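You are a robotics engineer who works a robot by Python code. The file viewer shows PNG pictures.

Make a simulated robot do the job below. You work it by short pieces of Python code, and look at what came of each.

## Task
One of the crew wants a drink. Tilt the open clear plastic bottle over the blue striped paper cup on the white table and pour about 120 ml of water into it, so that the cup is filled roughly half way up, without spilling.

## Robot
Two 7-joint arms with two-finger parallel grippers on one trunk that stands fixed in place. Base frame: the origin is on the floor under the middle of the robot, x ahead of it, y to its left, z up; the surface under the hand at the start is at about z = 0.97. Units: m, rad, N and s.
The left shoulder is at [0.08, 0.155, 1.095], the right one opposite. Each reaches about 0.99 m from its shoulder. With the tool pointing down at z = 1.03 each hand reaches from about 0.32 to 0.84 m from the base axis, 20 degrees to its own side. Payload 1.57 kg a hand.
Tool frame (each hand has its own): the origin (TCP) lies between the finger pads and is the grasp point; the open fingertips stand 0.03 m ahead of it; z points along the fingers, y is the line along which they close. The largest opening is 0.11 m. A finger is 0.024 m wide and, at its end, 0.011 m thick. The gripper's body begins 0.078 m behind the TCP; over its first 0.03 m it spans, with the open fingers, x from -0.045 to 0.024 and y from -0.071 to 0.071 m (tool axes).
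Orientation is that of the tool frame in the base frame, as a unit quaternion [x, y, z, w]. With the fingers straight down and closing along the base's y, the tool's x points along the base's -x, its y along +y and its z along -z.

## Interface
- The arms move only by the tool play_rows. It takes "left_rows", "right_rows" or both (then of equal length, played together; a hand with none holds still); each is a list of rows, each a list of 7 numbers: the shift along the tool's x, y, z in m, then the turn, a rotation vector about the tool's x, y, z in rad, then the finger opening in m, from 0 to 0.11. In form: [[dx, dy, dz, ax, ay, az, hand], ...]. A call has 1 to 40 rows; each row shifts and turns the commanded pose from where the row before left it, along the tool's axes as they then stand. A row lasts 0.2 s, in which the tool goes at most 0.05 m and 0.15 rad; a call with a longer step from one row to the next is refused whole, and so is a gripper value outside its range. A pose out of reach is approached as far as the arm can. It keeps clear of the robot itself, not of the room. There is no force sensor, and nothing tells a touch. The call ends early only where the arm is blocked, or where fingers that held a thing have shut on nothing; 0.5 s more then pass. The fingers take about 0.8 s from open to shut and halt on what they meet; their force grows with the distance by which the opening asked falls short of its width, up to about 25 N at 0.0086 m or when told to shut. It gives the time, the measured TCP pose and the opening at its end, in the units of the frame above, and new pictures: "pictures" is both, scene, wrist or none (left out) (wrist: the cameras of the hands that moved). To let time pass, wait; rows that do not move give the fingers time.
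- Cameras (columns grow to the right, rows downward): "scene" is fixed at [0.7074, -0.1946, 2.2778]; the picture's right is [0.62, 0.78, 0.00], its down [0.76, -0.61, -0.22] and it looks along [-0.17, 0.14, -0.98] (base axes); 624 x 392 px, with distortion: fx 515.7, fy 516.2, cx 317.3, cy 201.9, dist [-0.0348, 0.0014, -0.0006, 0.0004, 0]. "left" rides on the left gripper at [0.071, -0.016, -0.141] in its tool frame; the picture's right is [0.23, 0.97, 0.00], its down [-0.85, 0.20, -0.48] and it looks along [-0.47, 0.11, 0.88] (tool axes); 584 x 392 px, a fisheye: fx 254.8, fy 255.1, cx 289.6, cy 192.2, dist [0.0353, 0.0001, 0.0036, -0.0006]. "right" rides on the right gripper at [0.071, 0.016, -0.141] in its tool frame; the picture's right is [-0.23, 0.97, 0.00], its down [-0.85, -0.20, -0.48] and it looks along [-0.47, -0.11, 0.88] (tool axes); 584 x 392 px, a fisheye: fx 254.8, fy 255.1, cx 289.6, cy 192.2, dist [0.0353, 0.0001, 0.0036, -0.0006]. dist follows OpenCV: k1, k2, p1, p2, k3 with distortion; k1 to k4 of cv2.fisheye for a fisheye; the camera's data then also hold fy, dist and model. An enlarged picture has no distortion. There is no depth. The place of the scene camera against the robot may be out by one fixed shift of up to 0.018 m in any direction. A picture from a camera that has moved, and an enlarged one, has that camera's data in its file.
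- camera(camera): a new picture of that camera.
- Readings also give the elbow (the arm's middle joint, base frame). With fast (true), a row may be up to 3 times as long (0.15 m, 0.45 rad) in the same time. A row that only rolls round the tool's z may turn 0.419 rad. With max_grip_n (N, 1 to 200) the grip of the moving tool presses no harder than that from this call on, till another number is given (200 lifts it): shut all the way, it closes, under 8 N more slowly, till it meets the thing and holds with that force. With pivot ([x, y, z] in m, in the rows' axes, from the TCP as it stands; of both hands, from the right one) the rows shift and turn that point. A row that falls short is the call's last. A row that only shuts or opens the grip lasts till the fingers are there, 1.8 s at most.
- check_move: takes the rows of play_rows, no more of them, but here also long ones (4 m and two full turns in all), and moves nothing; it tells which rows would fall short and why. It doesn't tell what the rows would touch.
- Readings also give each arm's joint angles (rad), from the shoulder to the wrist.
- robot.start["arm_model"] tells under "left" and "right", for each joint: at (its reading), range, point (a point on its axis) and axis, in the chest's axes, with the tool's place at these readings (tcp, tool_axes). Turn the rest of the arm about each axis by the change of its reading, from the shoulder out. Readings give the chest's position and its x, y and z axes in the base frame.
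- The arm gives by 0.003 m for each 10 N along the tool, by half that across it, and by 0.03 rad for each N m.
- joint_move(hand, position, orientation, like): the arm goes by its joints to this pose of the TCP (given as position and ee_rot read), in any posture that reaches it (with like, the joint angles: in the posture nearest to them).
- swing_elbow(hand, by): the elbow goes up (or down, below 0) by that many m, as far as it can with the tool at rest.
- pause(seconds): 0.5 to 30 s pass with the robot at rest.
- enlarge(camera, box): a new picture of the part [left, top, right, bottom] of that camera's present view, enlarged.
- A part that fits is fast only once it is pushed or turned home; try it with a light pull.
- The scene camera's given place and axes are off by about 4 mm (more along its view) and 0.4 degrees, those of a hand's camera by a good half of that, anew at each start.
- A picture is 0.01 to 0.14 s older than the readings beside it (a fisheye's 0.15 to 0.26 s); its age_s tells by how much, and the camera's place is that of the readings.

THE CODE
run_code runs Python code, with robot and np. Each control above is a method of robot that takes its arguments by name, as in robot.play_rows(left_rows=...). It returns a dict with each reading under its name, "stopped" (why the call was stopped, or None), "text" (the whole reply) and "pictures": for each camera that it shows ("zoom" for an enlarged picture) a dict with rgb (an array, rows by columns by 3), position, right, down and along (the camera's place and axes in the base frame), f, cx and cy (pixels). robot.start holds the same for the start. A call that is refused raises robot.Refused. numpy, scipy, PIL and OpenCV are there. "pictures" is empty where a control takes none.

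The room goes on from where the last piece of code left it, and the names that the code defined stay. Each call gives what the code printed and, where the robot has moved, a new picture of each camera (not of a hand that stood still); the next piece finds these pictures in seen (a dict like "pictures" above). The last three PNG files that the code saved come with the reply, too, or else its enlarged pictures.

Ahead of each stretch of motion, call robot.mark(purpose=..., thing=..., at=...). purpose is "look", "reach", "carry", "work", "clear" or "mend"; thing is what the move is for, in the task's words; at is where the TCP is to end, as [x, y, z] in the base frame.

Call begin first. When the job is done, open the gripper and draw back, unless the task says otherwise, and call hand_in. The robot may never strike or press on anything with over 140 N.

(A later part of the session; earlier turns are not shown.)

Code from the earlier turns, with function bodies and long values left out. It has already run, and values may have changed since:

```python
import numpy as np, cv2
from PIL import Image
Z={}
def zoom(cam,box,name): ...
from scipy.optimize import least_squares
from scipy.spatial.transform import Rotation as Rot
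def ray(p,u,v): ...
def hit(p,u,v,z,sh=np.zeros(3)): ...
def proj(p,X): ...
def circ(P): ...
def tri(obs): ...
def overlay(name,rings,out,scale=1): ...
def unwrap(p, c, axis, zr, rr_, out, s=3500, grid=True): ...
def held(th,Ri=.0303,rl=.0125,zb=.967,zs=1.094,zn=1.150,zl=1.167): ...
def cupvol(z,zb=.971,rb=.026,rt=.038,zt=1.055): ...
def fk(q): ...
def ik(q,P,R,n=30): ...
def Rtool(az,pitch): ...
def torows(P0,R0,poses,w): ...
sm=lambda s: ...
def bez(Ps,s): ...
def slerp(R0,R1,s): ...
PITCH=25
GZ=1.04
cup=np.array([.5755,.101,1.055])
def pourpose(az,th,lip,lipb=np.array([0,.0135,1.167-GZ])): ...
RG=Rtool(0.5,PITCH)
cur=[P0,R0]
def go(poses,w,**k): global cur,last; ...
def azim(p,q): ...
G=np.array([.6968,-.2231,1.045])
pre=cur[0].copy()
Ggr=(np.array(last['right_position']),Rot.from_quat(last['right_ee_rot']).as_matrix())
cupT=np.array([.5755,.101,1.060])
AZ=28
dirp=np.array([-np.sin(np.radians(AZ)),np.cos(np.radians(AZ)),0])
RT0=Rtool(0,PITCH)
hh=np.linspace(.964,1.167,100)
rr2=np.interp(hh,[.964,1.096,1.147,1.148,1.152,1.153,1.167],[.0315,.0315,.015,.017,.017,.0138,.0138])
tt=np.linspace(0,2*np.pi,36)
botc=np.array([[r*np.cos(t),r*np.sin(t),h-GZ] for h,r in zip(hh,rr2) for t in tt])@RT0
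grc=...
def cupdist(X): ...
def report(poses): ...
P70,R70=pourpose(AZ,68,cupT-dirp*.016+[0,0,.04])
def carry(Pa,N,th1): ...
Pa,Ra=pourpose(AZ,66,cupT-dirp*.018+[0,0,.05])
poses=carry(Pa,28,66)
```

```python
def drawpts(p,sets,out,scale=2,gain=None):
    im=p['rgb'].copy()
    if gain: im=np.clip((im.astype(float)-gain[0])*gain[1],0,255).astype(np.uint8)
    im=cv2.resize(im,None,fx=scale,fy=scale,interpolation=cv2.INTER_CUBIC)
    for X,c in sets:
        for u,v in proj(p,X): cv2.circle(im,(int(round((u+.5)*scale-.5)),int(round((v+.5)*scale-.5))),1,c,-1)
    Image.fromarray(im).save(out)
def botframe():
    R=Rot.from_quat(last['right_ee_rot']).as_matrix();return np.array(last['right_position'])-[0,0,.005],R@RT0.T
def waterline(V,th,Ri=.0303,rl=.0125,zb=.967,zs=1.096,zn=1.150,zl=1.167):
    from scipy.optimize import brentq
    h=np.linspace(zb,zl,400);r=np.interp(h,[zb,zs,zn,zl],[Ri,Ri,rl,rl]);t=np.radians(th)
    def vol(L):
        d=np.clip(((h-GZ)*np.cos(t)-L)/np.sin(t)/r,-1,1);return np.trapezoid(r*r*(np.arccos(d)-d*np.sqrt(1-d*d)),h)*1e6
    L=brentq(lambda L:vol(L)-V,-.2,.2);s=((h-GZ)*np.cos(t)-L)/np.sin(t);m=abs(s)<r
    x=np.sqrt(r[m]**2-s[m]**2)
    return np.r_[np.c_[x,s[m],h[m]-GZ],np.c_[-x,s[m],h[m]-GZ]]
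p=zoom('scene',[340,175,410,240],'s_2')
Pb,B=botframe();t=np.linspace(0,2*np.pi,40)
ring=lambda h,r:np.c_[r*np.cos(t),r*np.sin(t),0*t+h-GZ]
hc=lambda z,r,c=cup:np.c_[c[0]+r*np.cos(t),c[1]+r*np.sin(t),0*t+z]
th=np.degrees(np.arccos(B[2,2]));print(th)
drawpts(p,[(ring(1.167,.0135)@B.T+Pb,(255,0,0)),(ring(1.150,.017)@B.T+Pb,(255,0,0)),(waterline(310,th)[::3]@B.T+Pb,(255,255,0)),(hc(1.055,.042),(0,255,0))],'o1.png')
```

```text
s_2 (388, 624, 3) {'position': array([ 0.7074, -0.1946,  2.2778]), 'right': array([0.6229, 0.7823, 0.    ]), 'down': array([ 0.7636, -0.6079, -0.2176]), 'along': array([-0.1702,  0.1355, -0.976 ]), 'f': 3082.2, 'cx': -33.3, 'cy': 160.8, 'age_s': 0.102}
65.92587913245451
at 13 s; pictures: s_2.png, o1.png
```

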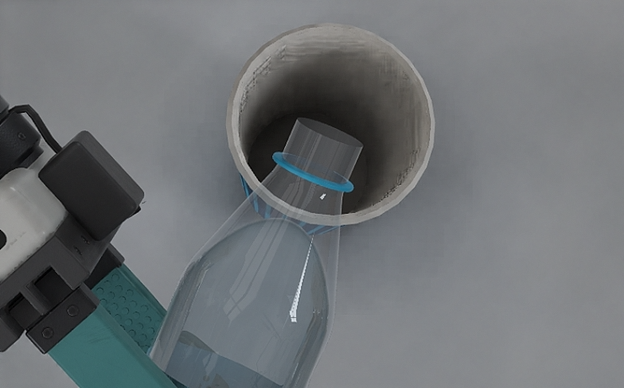

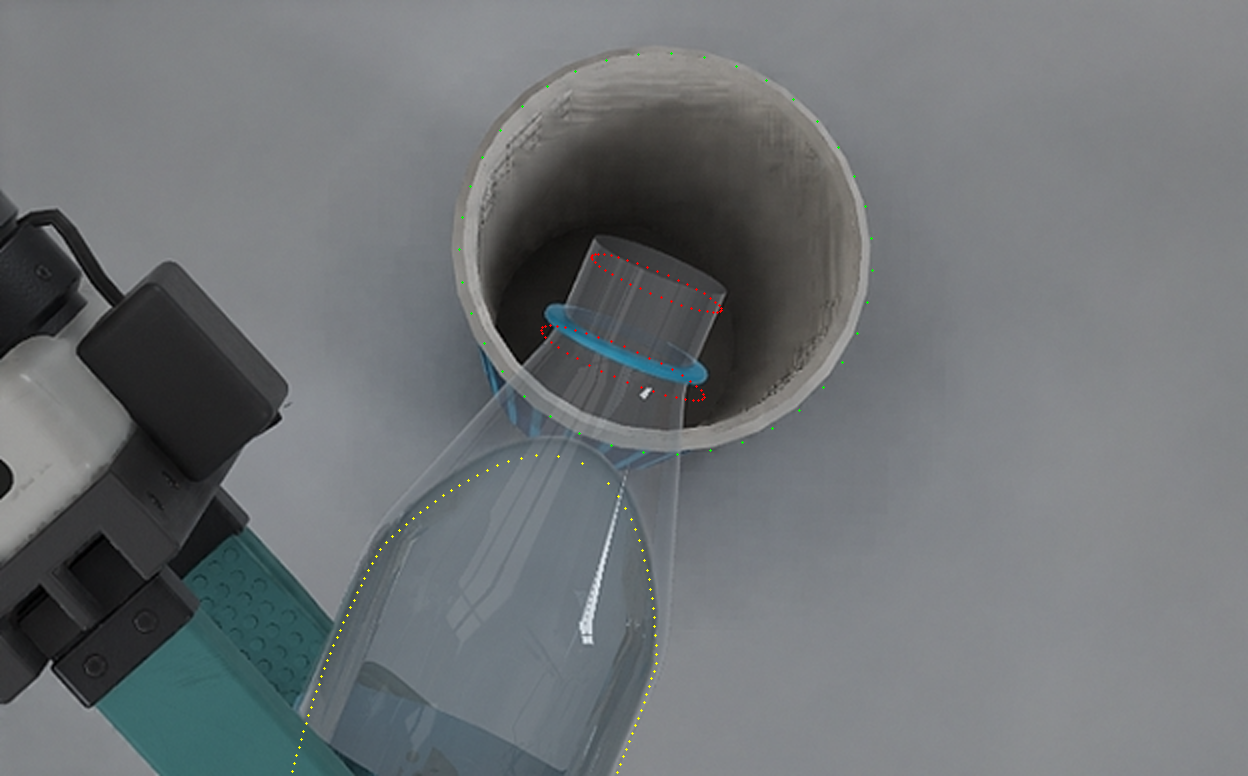

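```python
L0=cupT-dirp*.018+[0,0,.05];L1=cupT-dirp*.014+[0,0,.023]
def pp(th):
    s=np.clip((th-66)/(79-66),0,1);return pourpose(AZ,th,L0+(L1-L0)*s)
ths=[66.8,68.5,70.7,72.9,74.8,76.3,77.4,78.2,78.8]+list(np.linspace(79.2,84,15))
poses=[pp(x) for x in ths];report(poses[::3]+[pp(86.5)])
robot.mark(purpose='work',thing='pour water from the bottle into the blue striped paper cup',at=poses[-1][0].tolist())
r=go(poses,0.0)
zoom('scene',[340,175,410,240],'s_3')
zoom('left',[190,120,260,190],'l_3')
```

```text
[ 0.6411 -0.0224  1.0707] lip [0.5838 0.0853 1.1083] tilt 66.8 cup b 0.025 g 0.024 table b 0.043 g 0.035 step 0.000 0.014
[ 0.6418 -0.0237  1.0712] lip [0.583  0.087  1.0957] tilt 72.9 cup b 0.019 g 0.029 table b 0.050 g 0.032 step 0.002 0.106
[ 0.6419 -0.0238  1.0718] lip [0.5823 0.0882 1.0863] tilt 77.4 cup b 0.013 g 0.033 table b 0.056 g 0.031 step 0.001 0.079
[ 0.6418 -0.0237  1.0725] lip [0.5821 0.0886 1.083 ] tilt 79.2 cup b 0.011 g 0.035 table b 0.058 g 0.031 step 0.001 0.031
[ 0.6419 -0.0239  1.0747] lip [0.5821 0.0886 1.083 ] tilt 80.2 cup b 0.012 g 0.035 table b 0.062 g 0.033 step 0.002 0.018
[ 0.642 -0.024  1.077] lip [0.5821 0.0886 1.083 ] tilt 81.3 cup b 0.013 g 0.036 table b 0.065 g 0.035 step 0.002 0.018
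[ 0.642  -0.0241  1.0793] lip [0.5821 0.0886 1.083 ] tilt 82.3 cup b 0.013 g 0.036 table b 0.069 g 0.037 step 0.002 0.018
[ 0.642  -0.0241  1.0816] lip [0.5821 0.0886 1.083 ] tilt 83.3 cup b 0.014 g 0.036 table b 0.073 g 0.039 step 0.002 0.018
[ 0.642  -0.024   1.0887] lip [0.5821 0.0886 1.083 ] tilt 86.5 cup b 0.016 g 0.037 table b 0.084 g 0.045 step 0.007 0.056
None 17.8 [0.6413, -0.0248, 1.0842] 0.0591 [-0.311, 0.538, 0.045, 2.417, 0.307, -1.347, -1.707] [0.3029, -0.132, 1.4194] err [-0.0007 -0.0007  0.001 ] [0.4781 0.0827 0.0915]
s_3 (388, 624, 3) {'position': array([ 0.7074, -0.1946,  2.2778]), 'right': array([0.6229, 0.7823, 0.    ]), 'down': array([ 0.7636, -0.6079, -0.2176]), 'along': array([-0.1702,  0.1355, -0.976 ]), 'f': 3082.2, 'cx': -33.3, 'cy': 160.8, 'age_s': 0.089}
l_3 (584, 584, 3) {'position': array([0.4036, 0.1834, 1.453 ]), 'right': array([-0.2271,  0.9739, -0.0003]), 'down': array([0.8564, 0.1998, 0.4763]), 'along': array([ 0.4638,  0.1078, -0.8793]), 'f': 1920.2, 'cx': 807.5, 'cy': 592.7, 'age_s': 0.166}
at 19 s; pictures: scene, right, s_3.png, l_3.png
```

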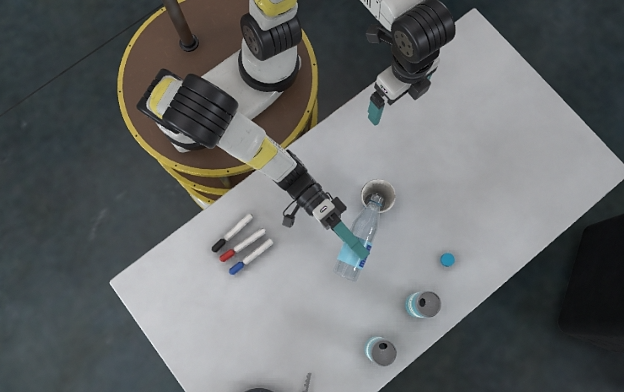

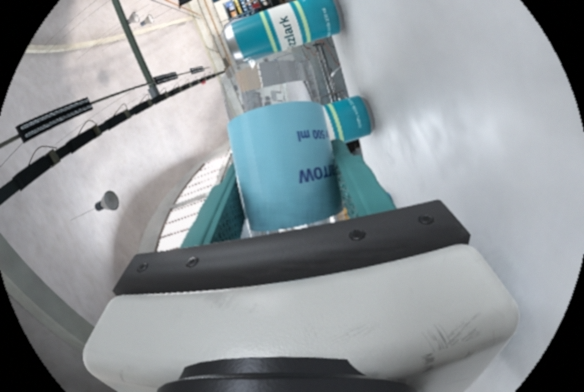

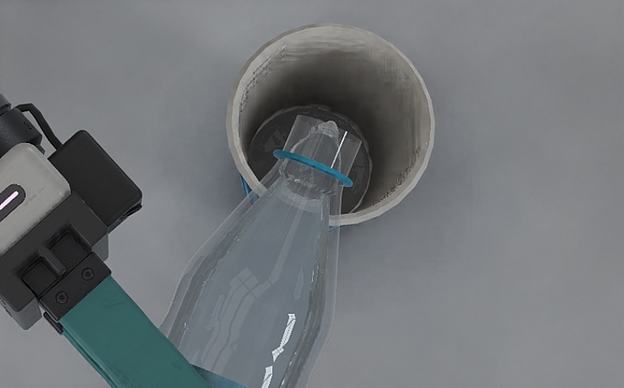

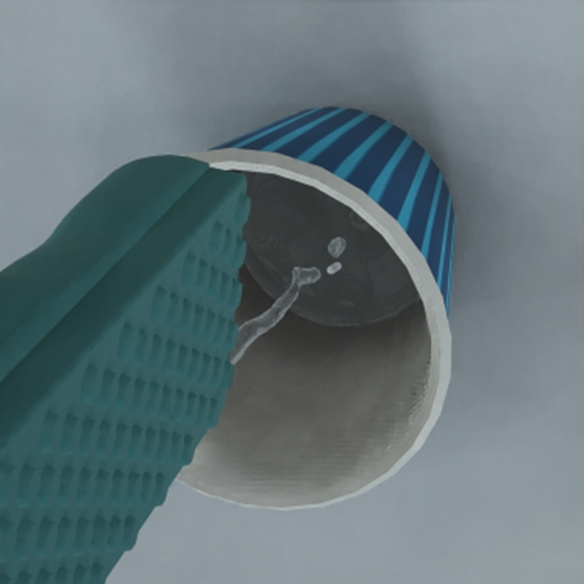

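```python
def rin(z): return .026+(.0375-.026)*(z-.971)/(1.054-.971)
def cupvol(z):
    r=rin(z);return np.pi/3*(z-.971)*(.026**2+.026*r+r*r)*1e6
cS=np.array([.5746,.1004])
def level(name,pts,c):
    f=lambda s:np.hypot(*(np.array([hit(Z[name],*q,s[0]) for q in pts])[:,:2]-c).T)-rin(s[0])
    r=least_squares(f,[1.0]);return r.x[0],cupvol(r.x[0]),r.fun
cl=circ(np.array([hit(Z['l_3'],*q,1.055) for q in [(240,149),(330,171),(403,228),(451,340),(427,440),(295,507),(210,493),(372,486)]]));print(cl)
print(level('s_3',[(310,105),(275,113),(255,135),(350,120),(369,155),(366,190)],cS))
print(level('l_3',[(250,268),(280,304),(315,323),(350,326),(385,319),(415,302)],np.array(cl[:2])))
r=robot.camera(camera='scene');print(r.get('clock'))
zoom('scene',[340,175,410,240],'s_4')
zoom('left',[190,120,260,190],'l_4')
```

```text
(np.float64(0.5784319948837202), np.float64(0.10084068617800293), np.float64(0.04168516938862814), np.float64(0.0001554597084857645))
(np.float64(0.9776414541868303), np.float64(14.609649918176563), array([ 0.0001,  0.0005,  0.    ,  0.0002, -0.0006, -0.0005]))
(np.float64(0.977083656006765), np.float64(13.34335121020175), array([-0.0005,  0.0003,  0.0006, -0.0001, -0.0004, -0.0001]))
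None
s_4 (388, 624, 3) {'position': array([ 0.7074, -0.1946,  2.2778]), 'right': array([0.6229, 0.7823, 0.    ]), 'down': array([ 0.7636, -0.6079, -0.2176]), 'along': array([-0.1702,  0.1355, -0.976 ]), 'f': 3082.2, 'cx': -33.3, 'cy': 160.8, 'age_s': 0.1}
l_4 (584, 584, 3) {'position': array([0.4036, 0.1834, 1.453 ]), 'right': array([-0.2271,  0.9739, -0.0003]), 'down': array([0.8564, 0.1998, 0.4763]), 'along': array([ 0.4638,  0.1079, -0.8793]), 'f': 1920.2, 'cx': 807.5, 'cy': 592.7, 'age_s': 0.18}
at 23 s; pictures: s_4.png, l_4.png
```

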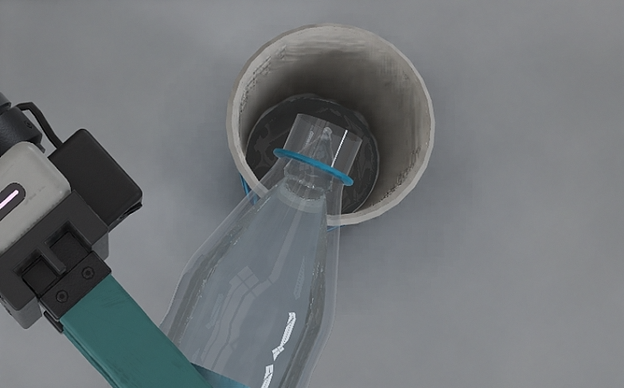

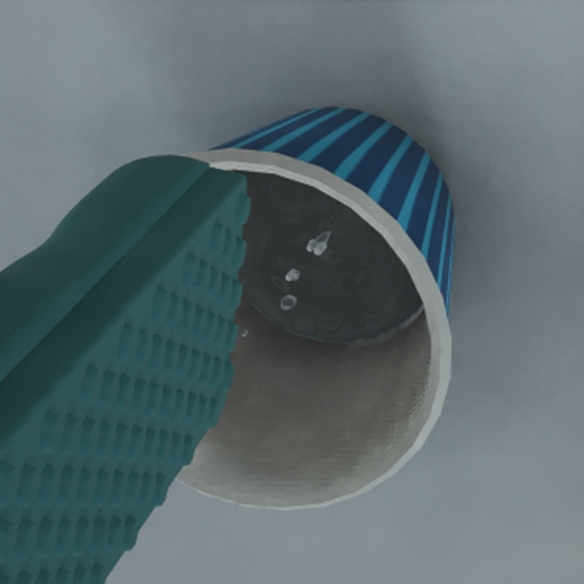

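```python
cL=np.array(cl[:2])
def auto(p,c,a0,a1):
    im=cv2.GaussianBlur(p['rgb'].astype(np.float32),(0,0),1.2);a=np.radians(np.linspace(a0,a1,50));zs=np.arange(.973,1.04,.0005)
    def samp(dz):
        z=(zs+dz)[:,None]+0*a;X=np.stack([c[0]+rin(z)*np.cos(a),c[1]+rin(z)*np.sin(a),z],-1)
        uv=proj(p,X.reshape(-1,3)).reshape(len(zs),-1,2).astype(np.float32);return cv2.remap(im,uv[...,0],uv[...,1],cv2.INTER_LINEAR)
    hi,lo=samp(.0015),samp(-.0015)
    ch=lambda I:(I[...,0]-I[...,2])/I.sum(-1)
    sc=(ch(hi)-ch(lo)).mean(1);i=sc.argmax();return zs[i],cupvol(zs[i]),sc[i],np.sort(sc[abs(zs-zs[i])>.004])[-1]
for n in ['l_3','l_4']: print(n,auto(Z[n],cL,-15,40))
for n in ['s_3','s_4']: print(n,auto(Z[n],cS,40,200))
print(level('l_4',[(255,303),(290,333),(335,344),(380,341),(415,320)],cL))
```

```text
l_3 (np.float64(0.9774999999999995), np.float64(14.287835077753302), np.float32(0.0196884), np.float32(0.0040283343))
l_4 (np.float64(0.9859999999999985), np.float64(34.46999158620708), np.float32(0.033619314), np.float32(0.0037789224))
s_3 (np.float64(0.9794999999999993), np.float64(18.881612537375336), np.float32(0.013885724), np.float32(0.0035345228))
s_4 (np.float64(0.9879999999999983), np.float64(39.47265121735194), np.float32(0.01489808), np.float32(0.009875495))
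(np.float64(0.9865705480349037), np.float64(35.88711038005272), array([-0.0011,  0.0002, -0.    ,  0.0008,  0.0007]))
at 23 s; pictures: none, as the robot has not moved
```

```python
poses=[pp(x) for x in [84.3,84.8,85.4,86,86.6,87.2,87.7,88.1,88.3]]
robot.mark(purpose='work',thing='pour water from the bottle into the blue striped paper cup',at=poses[-1][0].tolist())
r=go(poses,0.0)
log=[];done=False
for i in range(25):
    tc=robot.pause(seconds=0.5)['clock']
    p=robot.enlarge(camera='left',box=[190,120,260,190])['pictures']['zoom']
    z,V,s1,s2=auto(p,cL,-10,40);log.append((tc,V,p));print(tc,round(z,4),round(V,1),s1,s2)
    rate=(V-log[-3][1])/(tc-log[-3][0]) if len(log)>2 else 0
    if V+np.clip(rate,0,12)*.9>=119: done=True;break
if done:
    r=go([pp(x) for x in [87.3,85.5,83.2,80.8,78.8,77.5,77]],0.0)
Image.fromarray(log[-1][2]['rgb']).save('l_last.png')
zoom('scene',[340,175,410,240],'s_5')
zoom('left',[190,120,260,190],'l_5')
print(done,auto(Z['l_5'],cL,-10,40),auto(Z['s_5'],cS,40,200))
```

```text
None 25.6 [0.6399, -0.0235, 1.0941] 0.0591 [-0.332, 0.531, 0.026, 2.419, 0.305, -1.374, -1.77] [0.2963, -0.1329, 1.4199] err [-0.002   0.0003  0.0014] [ 0.0271 -0.015   0.1517]
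26.4 1.005 86.1 0.03697978 0.0020297188
27.6 1.009 98.1 0.03672265 0.0025159516
28.7 1.012 107.5 0.034857415 0.0018139493
29.8 1.015 117.1 0.041256417 0.0017452996
None 32.1 [0.6413, -0.023, 1.0735] 0.0593 [-0.288, 0.539, 0.066, 2.417, 0.309, -1.304, -1.613] [0.3072, -0.1374, 1.4192] err [-0.0006  0.0008  0.0018] [ 0.1412 -0.2325  0.0249]
s_5 (388, 624, 3) {'position': array([ 0.7074, -0.1946,  2.2778]), 'right': array([0.6229, 0.7823, 0.    ]), 'down': array([ 0.7636, -0.6079, -0.2176]), 'along': array([-0.1702,  0.1355, -0.976 ]), 'f': 3082.2, 'cx': -33.3, 'cy': 160.8, 'age_s': 0.083}
l_5 (584, 584, 3) {'position': array([0.4036, 0.1833, 1.453 ]), 'right': array([-0.2271,  0.9739, -0.0003]), 'down': array([0.8563, 0.1998, 0.4763]), 'along': array([ 0.4639,  0.1079, -0.8793]), 'f': 1920.2, 'cx': 807.5, 'cy': 592.7, 'age_s': 0.182}
True (np.float64(1.0164999999999953), np.float64(121.95241603292517), np.float32(0.051999345), np.float32(0.0029434934)) (np.float64(1.018499999999995), np.float64(128.5657186063373), np.float32(0.0261037), np.float32(0.004059874))
at 33 s; pictures: scene, right, l_last.png, s_5.png, l_5.png
```

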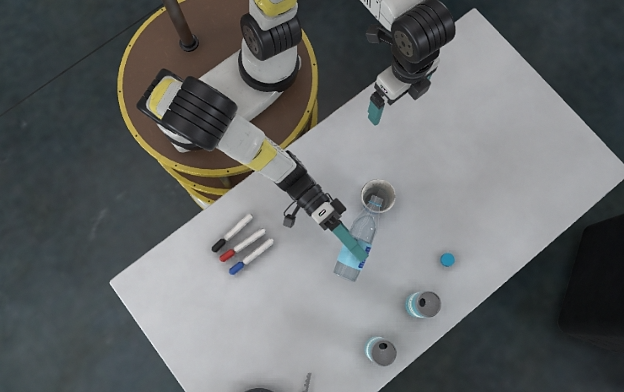

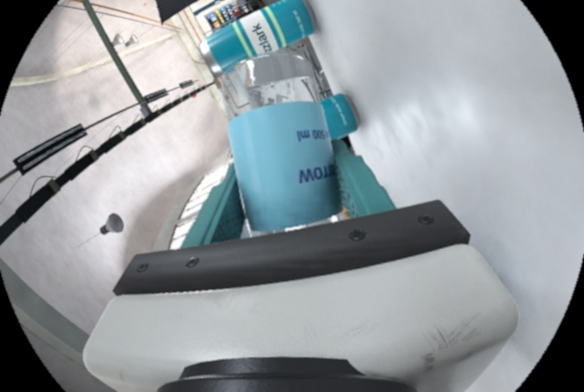

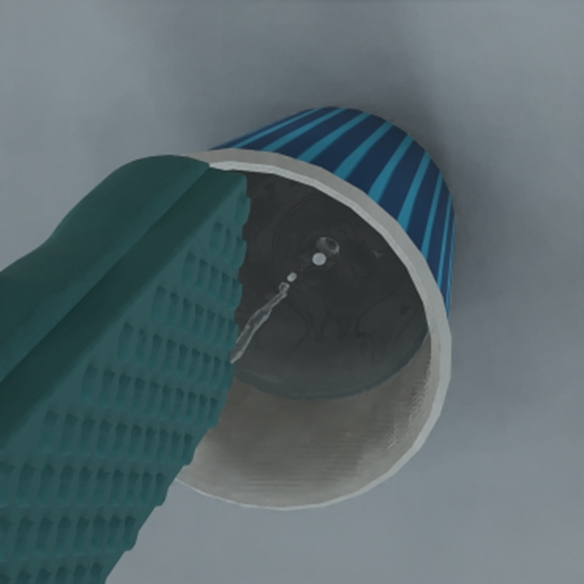

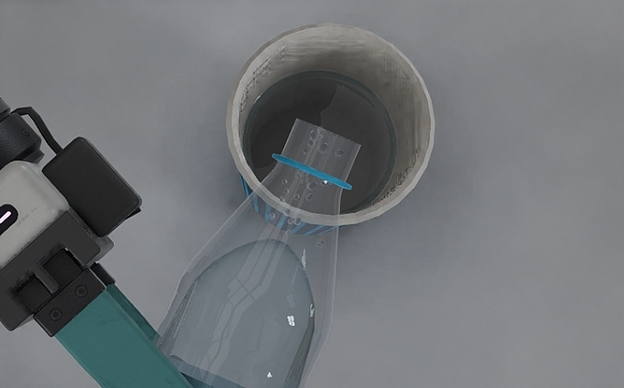

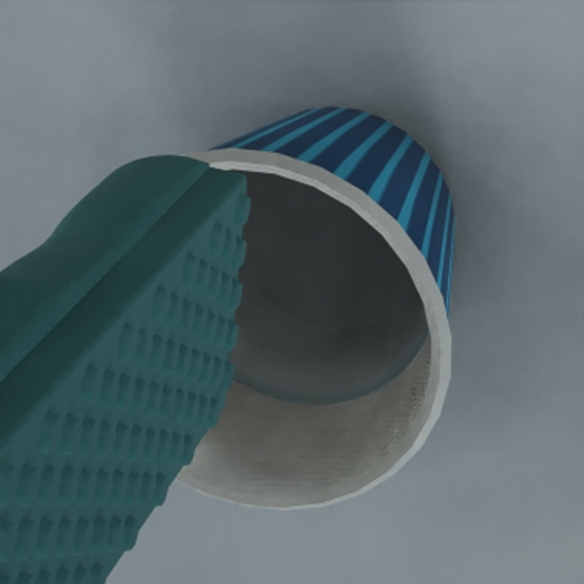

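```python
Pb,B=botframe();th=np.degrees(np.arccos(B[2,2]));print(th);Pb=Pb+dirp*.003
drawpts(Z['s_5'],[(ring(1.150,.017)@B.T+Pb,(255,0,0))]+[(waterline(V,th)[::3]@B.T+Pb,c) for V,c in [(170,(0,255,0)),(190,(255,255,0)),(210,(255,0,255))]],'o1.png')
Pa=cur[0].copy();Gd=G+[0,0,-.0005]
back=[]
for s in np.linspace(1,0,27)[1:]:
    P=bez([Gd,Gd+[0,0,.09],(Gd+Pa)/2+[0,0,.04],Pa-dirp*.03+[0,0,.02],Pa],sm(s))
    az=.5+(AZ-.5)*sm(np.clip((s-.12)/.75,0,1));th_=77*sm(np.clip((s-.27)/.73,0,1))
    back.append((P,pourpose(az,th_,cupT)[1]))
report(back)
```

```text
76.98471749744662
[ 0.6421 -0.0243  1.0721] lip [0.5827 0.0875 1.0889] tilt 76.4 cup b 0.015 g 0.033 table b 0.055 g 0.032 step 0.001 0.011
[ 0.6428 -0.0257  1.0731] lip [0.5837 0.0856 1.0937] tilt 74.6 cup b 0.019 g 0.032 table b 0.054 g 0.033 step 0.002 0.031
[ 0.644  -0.0281  1.0746] lip [0.5853 0.0821 1.1013] tilt 71.8 cup b 0.026 g 0.032 table b 0.052 g 0.036 step 0.003 0.048
[ 0.6455 -0.0317  1.0765] lip [0.5879 0.0769 1.1112] tilt 68.2 cup b 0.035 g 0.031 table b 0.050 g 0.040 step 0.004 0.064
[ 0.6473 -0.0366  1.0789] lip [0.592  0.0698 1.1228] tilt 63.8 cup b 0.045 g 0.031 table b 0.048 g 0.045 step 0.006 0.077
[ 0.6495 -0.0431  1.0814] lip [0.5977 0.0603 1.1357] tilt 58.8 cup b 0.058 g 0.032 table b 0.046 g 0.051 step 0.007 0.088
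[ 0.6521 -0.0511  1.0842] lip [0.6047 0.0481 1.1493] tilt 53.3 cup b 0.071 g 0.037 table b 0.045 g 0.059 step 0.009 0.098
[ 0.6549 -0.0608  1.0871] lip [0.613 0.033 1.163] tilt 47.5 cup b 0.086 g 0.049 table b 0.044 g 0.067 step 0.011 0.104
[ 0.6581 -0.0722  1.0901] lip [0.622  0.0149 1.1763] tilt 41.5 cup b 0.103 g 0.064 table b 0.043 g 0.076 step 0.012 0.109
[ 0.6615 -0.0851  1.0931] lip [ 0.6317 -0.006   1.1888] tilt 35.4 cup b 0.121 g 0.082 table b 0.044 g 0.085 step 0.014 0.111
[ 0.6651 -0.0993  1.096 ] lip [ 0.6414 -0.0292  1.2   ] tilt 29.4 cup b 0.141 g 0.101 table b 0.045 g 0.095 step 0.015 0.110
[ 0.6689 -0.1145  1.0986] lip [ 0.6509 -0.0539  1.2096] tilt 23.6 cup b 0.161 g 0.120 table b 0.047 g 0.105 step 0.016 0.107
[ 0.6729 -0.1301  1.1006] lip [ 0.6597 -0.0795  1.2171] tilt 18.1 cup b 0.180 g 0.137 table b 0.050 g 0.114 step 0.016 0.102
[ 0.6768 -0.1457  1.1019] lip [ 0.6678 -0.1047  1.2225] tilt 13.1 cup b 0.197 g 0.152 table b 0.052 g 0.121 step 0.016 0.095
[ 0.6806 -0.1608  1.102 ] lip [ 0.6747 -0.1287  1.2255] tilt 8.7 cup b 0.212 g 0.165 table b 0.053 g 0.127 step 0.016 0.085
[ 0.6842 -0.1749  1.1008] lip [ 0.6806 -0.1504  1.2261] tilt 5.1 cup b 0.226 g 0.177 table b 0.053 g 0.131 step 0.015 0.072
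[ 0.6874 -0.1874  1.0981] lip [ 0.6853 -0.1689  1.2245] tilt 2.3 cup b 0.237 g 0.187 table b 0.052 g 0.132 step 0.013 0.058
[ 0.6902 -0.1982  1.0938] lip [ 0.6889 -0.1834  1.2207] tilt 0.6 cup b 0.247 g 0.195 table b 0.048 g 0.130 step 0.012 0.042
[ 0.6924 -0.2068  1.0879] lip [ 0.6917 -0.1934  1.2149] tilt 0.0 cup b 0.256 g 0.200 table b 0.043 g 0.125 step 0.011 0.028
[ 0.6942 -0.2134  1.0808] lip [ 0.6937 -0.1999  1.2078] tilt 0.0 cup b 0.263 g 0.204 table b 0.036 g 0.118 step 0.010 0.021
[ 0.6954 -0.218   1.0728] lip [ 0.6951 -0.2045  1.1998] tilt 0.0 cup b 0.267 g 0.206 table b 0.028 g 0.110 step 0.009 0.016
[ 0.6962 -0.2208  1.0645] lip [ 0.696  -0.2073  1.1915] tilt 0.0 cup b 0.270 g 0.208 table b 0.020 g 0.101 step 0.009 0.010
[ 0.6966 -0.2223  1.0568] lip [ 0.6965 -0.2088  1.1838] tilt 0.0 cup b 0.272 g 0.208 table b 0.012 g 0.094 step 0.008 0.003
[ 0.6968 -0.2229  1.0504] lip [ 0.6966 -0.2094  1.1774] tilt 0.0 cup b 0.272 g 0.208 table b 0.005 g 0.087 step 0.006 0.000
[ 0.6968 -0.2231  1.046 ] lip [ 0.6967 -0.2096  1.173 ] tilt 0.0 cup b 0.273 g 0.208 table b 0.001 g 0.083 step 0.004 0.000
[ 0.6968 -0.2231  1.0445] lip [ 0.6967 -0.2096  1.1715] tilt 0.0 cup b 0.273 g 0.208 table b -0.001 g 0.081 step 0.002 0.000
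at 33 s; pictures: o1.png
```

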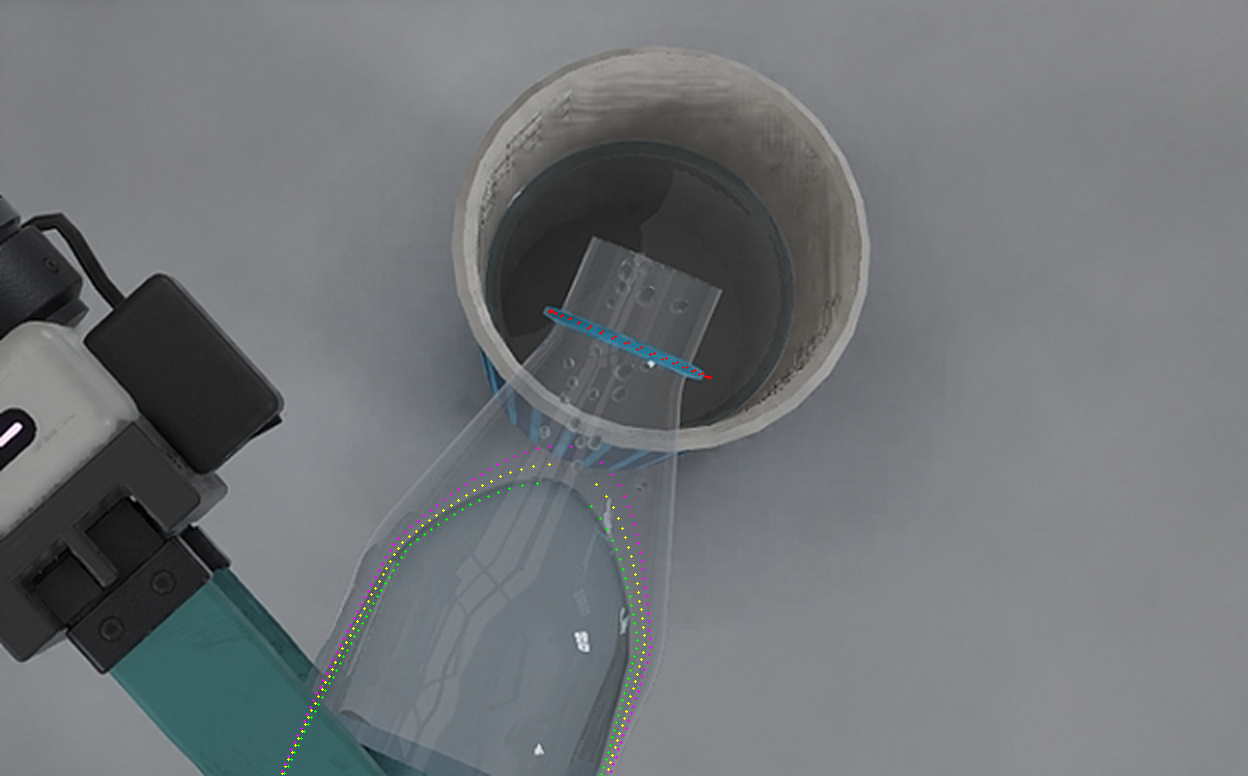

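```python
robot.mark(purpose='carry',thing='open clear plastic bottle',at=Gd.tolist())
r=go(back,0.0)
print(Ggr[0])
zoom('right',[190,45,390,245],'r_2')
zoom('left',[30,140,130,220],'l_bot4')
```

```text
None 38.0 [0.6963, -0.2233, 1.0459] 0.0593 [0.408, 0.417, 0.298, 2.211, -0.03, -0.6, -0.288] [0.2605, -0.2764, 1.4252] err [-0.0005 -0.0002  0.0014] [0.2355 0.3223 0.1943]
[ 0.6937 -0.2255  1.0464]
r_2 (584, 584, 3) {'position': array([ 0.5391, -0.2082,  1.0408]), 'right': array([0.085 , 0.9741, 0.2093]), 'down': array([-0.0659, -0.2042,  0.9767]), 'along': array([ 0.9942, -0.0968,  0.0469]), 'f': 634.0, 'cx': 290.6, 'cy': 436.8, 'age_s': 0.194}
l_bot4 (584, 584, 3) {'position': array([0.4033, 0.1818, 1.4533]), 'right': array([-0.2278,  0.9738,  0.0009]), 'down': array([0.8555, 0.1997, 0.4778]), 'along': array([ 0.465 ,  0.1096, -0.8785]), 'f': 714.1, 'cx': 1092.0, 'cy': 343.9, 'age_s': 0.158}
at 38 s; pictures: scene, right, r_2.png, l_bot4.png
```

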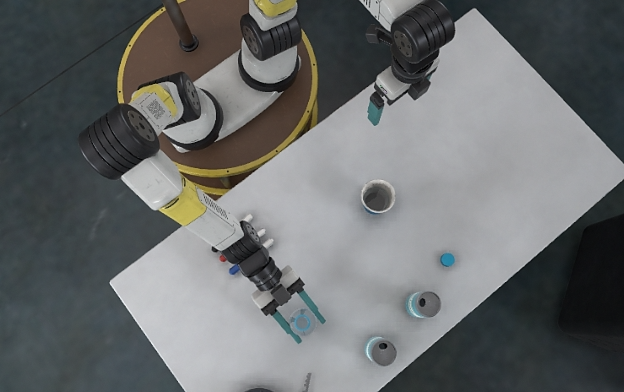

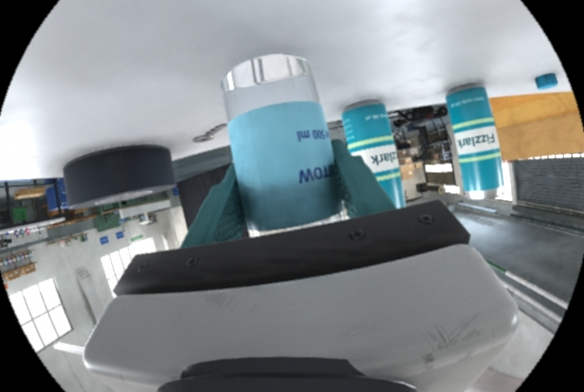

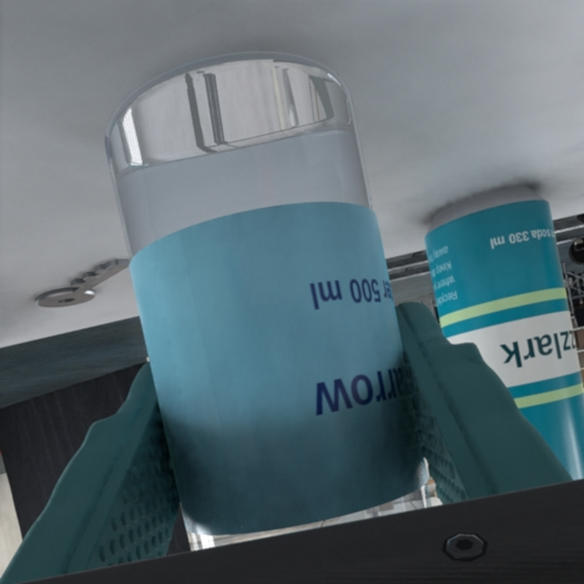

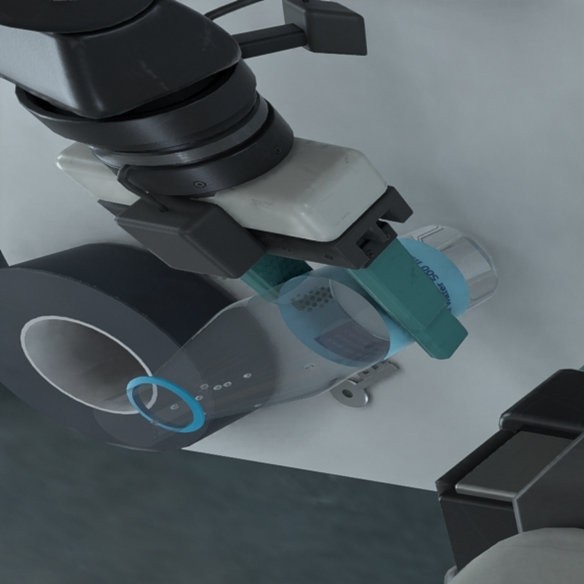

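```python
end=Gd-RG[:,2]*.125+[0,0,.025]
poses=[(Gd,RG)]+[(bez([Gd,Gd-RG[:,2]*.08,end],sm(s)),RG) for s in np.linspace(0,1,9)[1:]]
robot.mark(purpose='clear',thing='open clear plastic bottle',at=end.tolist())
r=go(poses,.11)
zoom('scene',[270,165,430,345],'s_end')
zoom('left',[190,120,260,190],'l_end')
zoom('right',[195,30,385,220],'r_end')
p=robot.enlarge(camera='scene',box=[340,165,420,230])['pictures']['zoom'];print(auto(p,cS,40,200))
```

```text
None 40.8 [0.5819, -0.2235, 1.1221] 0.11 [0.515, 0.003, 0.34, 2.477, -0.223, -0.48, -0.023] [0.1185, -0.2236, 1.4793] err [-0.0016  0.0006 -0.0002] [0.2004 0.3221 0.0361]
s_end (388, 624, 3) {'position': array([ 0.7074, -0.1946,  2.2778]), 'right': array([0.6229, 0.7823, 0.    ]), 'down': array([ 0.7636, -0.6079, -0.2176]), 'along': array([-0.1702,  0.1355, -0.976 ]), 'f': 1109.7, 'cx': 241.2, 'cy': 79.3, 'age_s': 0.079}
l_end (584, 584, 3) {'position': array([0.4035, 0.182 , 1.4533]), 'right': array([-0.2278,  0.9738,  0.0009]), 'down': array([0.8557, 0.1997, 0.4775]), 'along': array([ 0.4648,  0.1095, -0.8787]), 'f': 1920.2, 'cx': 807.5, 'cy': 592.7, 'age_s': 0.179}
r_end (584, 584, 3) {'position': array([ 0.4252, -0.2096,  1.1182]), 'right': array([0.0849, 0.974 , 0.21  ]), 'down': array([-0.0628, -0.2052,  0.9767]), 'along': array([ 0.9944, -0.0962,  0.0438]), 'f': 653.7, 'cx': 290.4, 'cy': 503.7, 'age_s': 0.182}
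(np.float64(1.018499999999995), np.float64(128.5657186063373), np.float32(0.026533086), np.float32(0.0039035054))
at 41 s; pictures: scene, right, s_end.png, l_end.png, r_end.png
```

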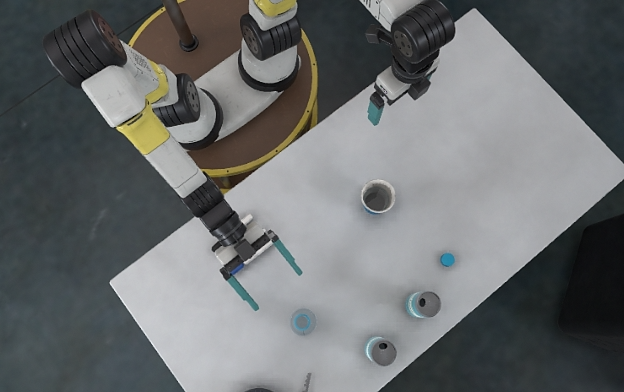

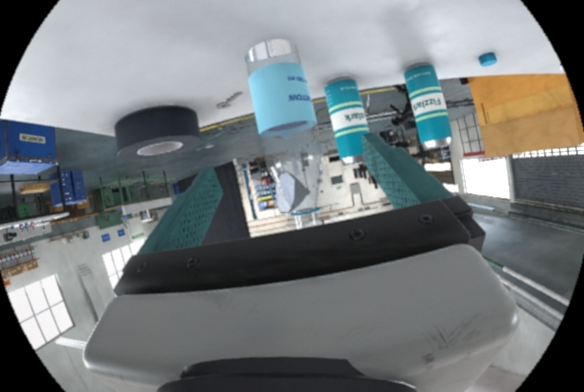

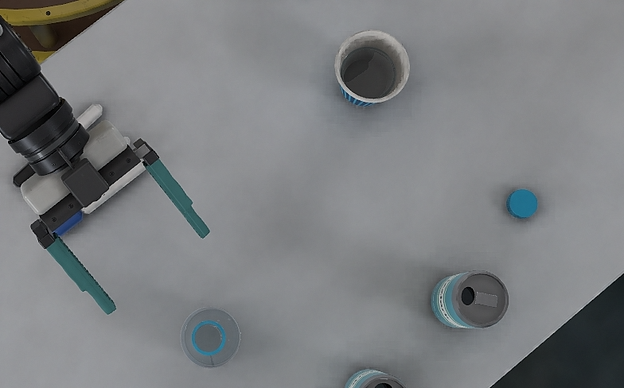

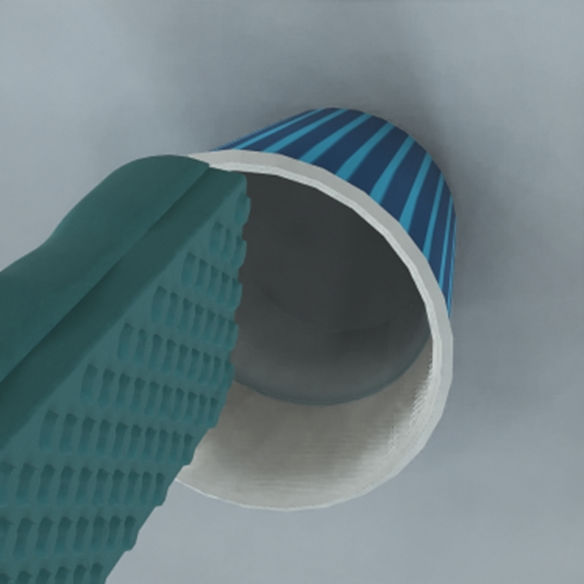

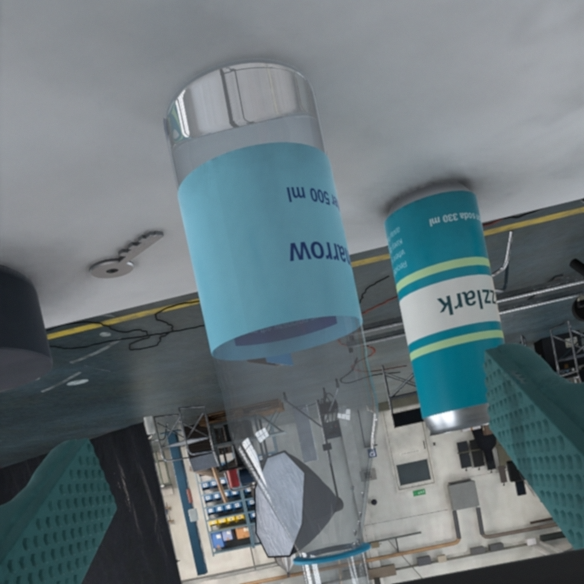

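Request:
hand_in()

```text
Handed in.
```

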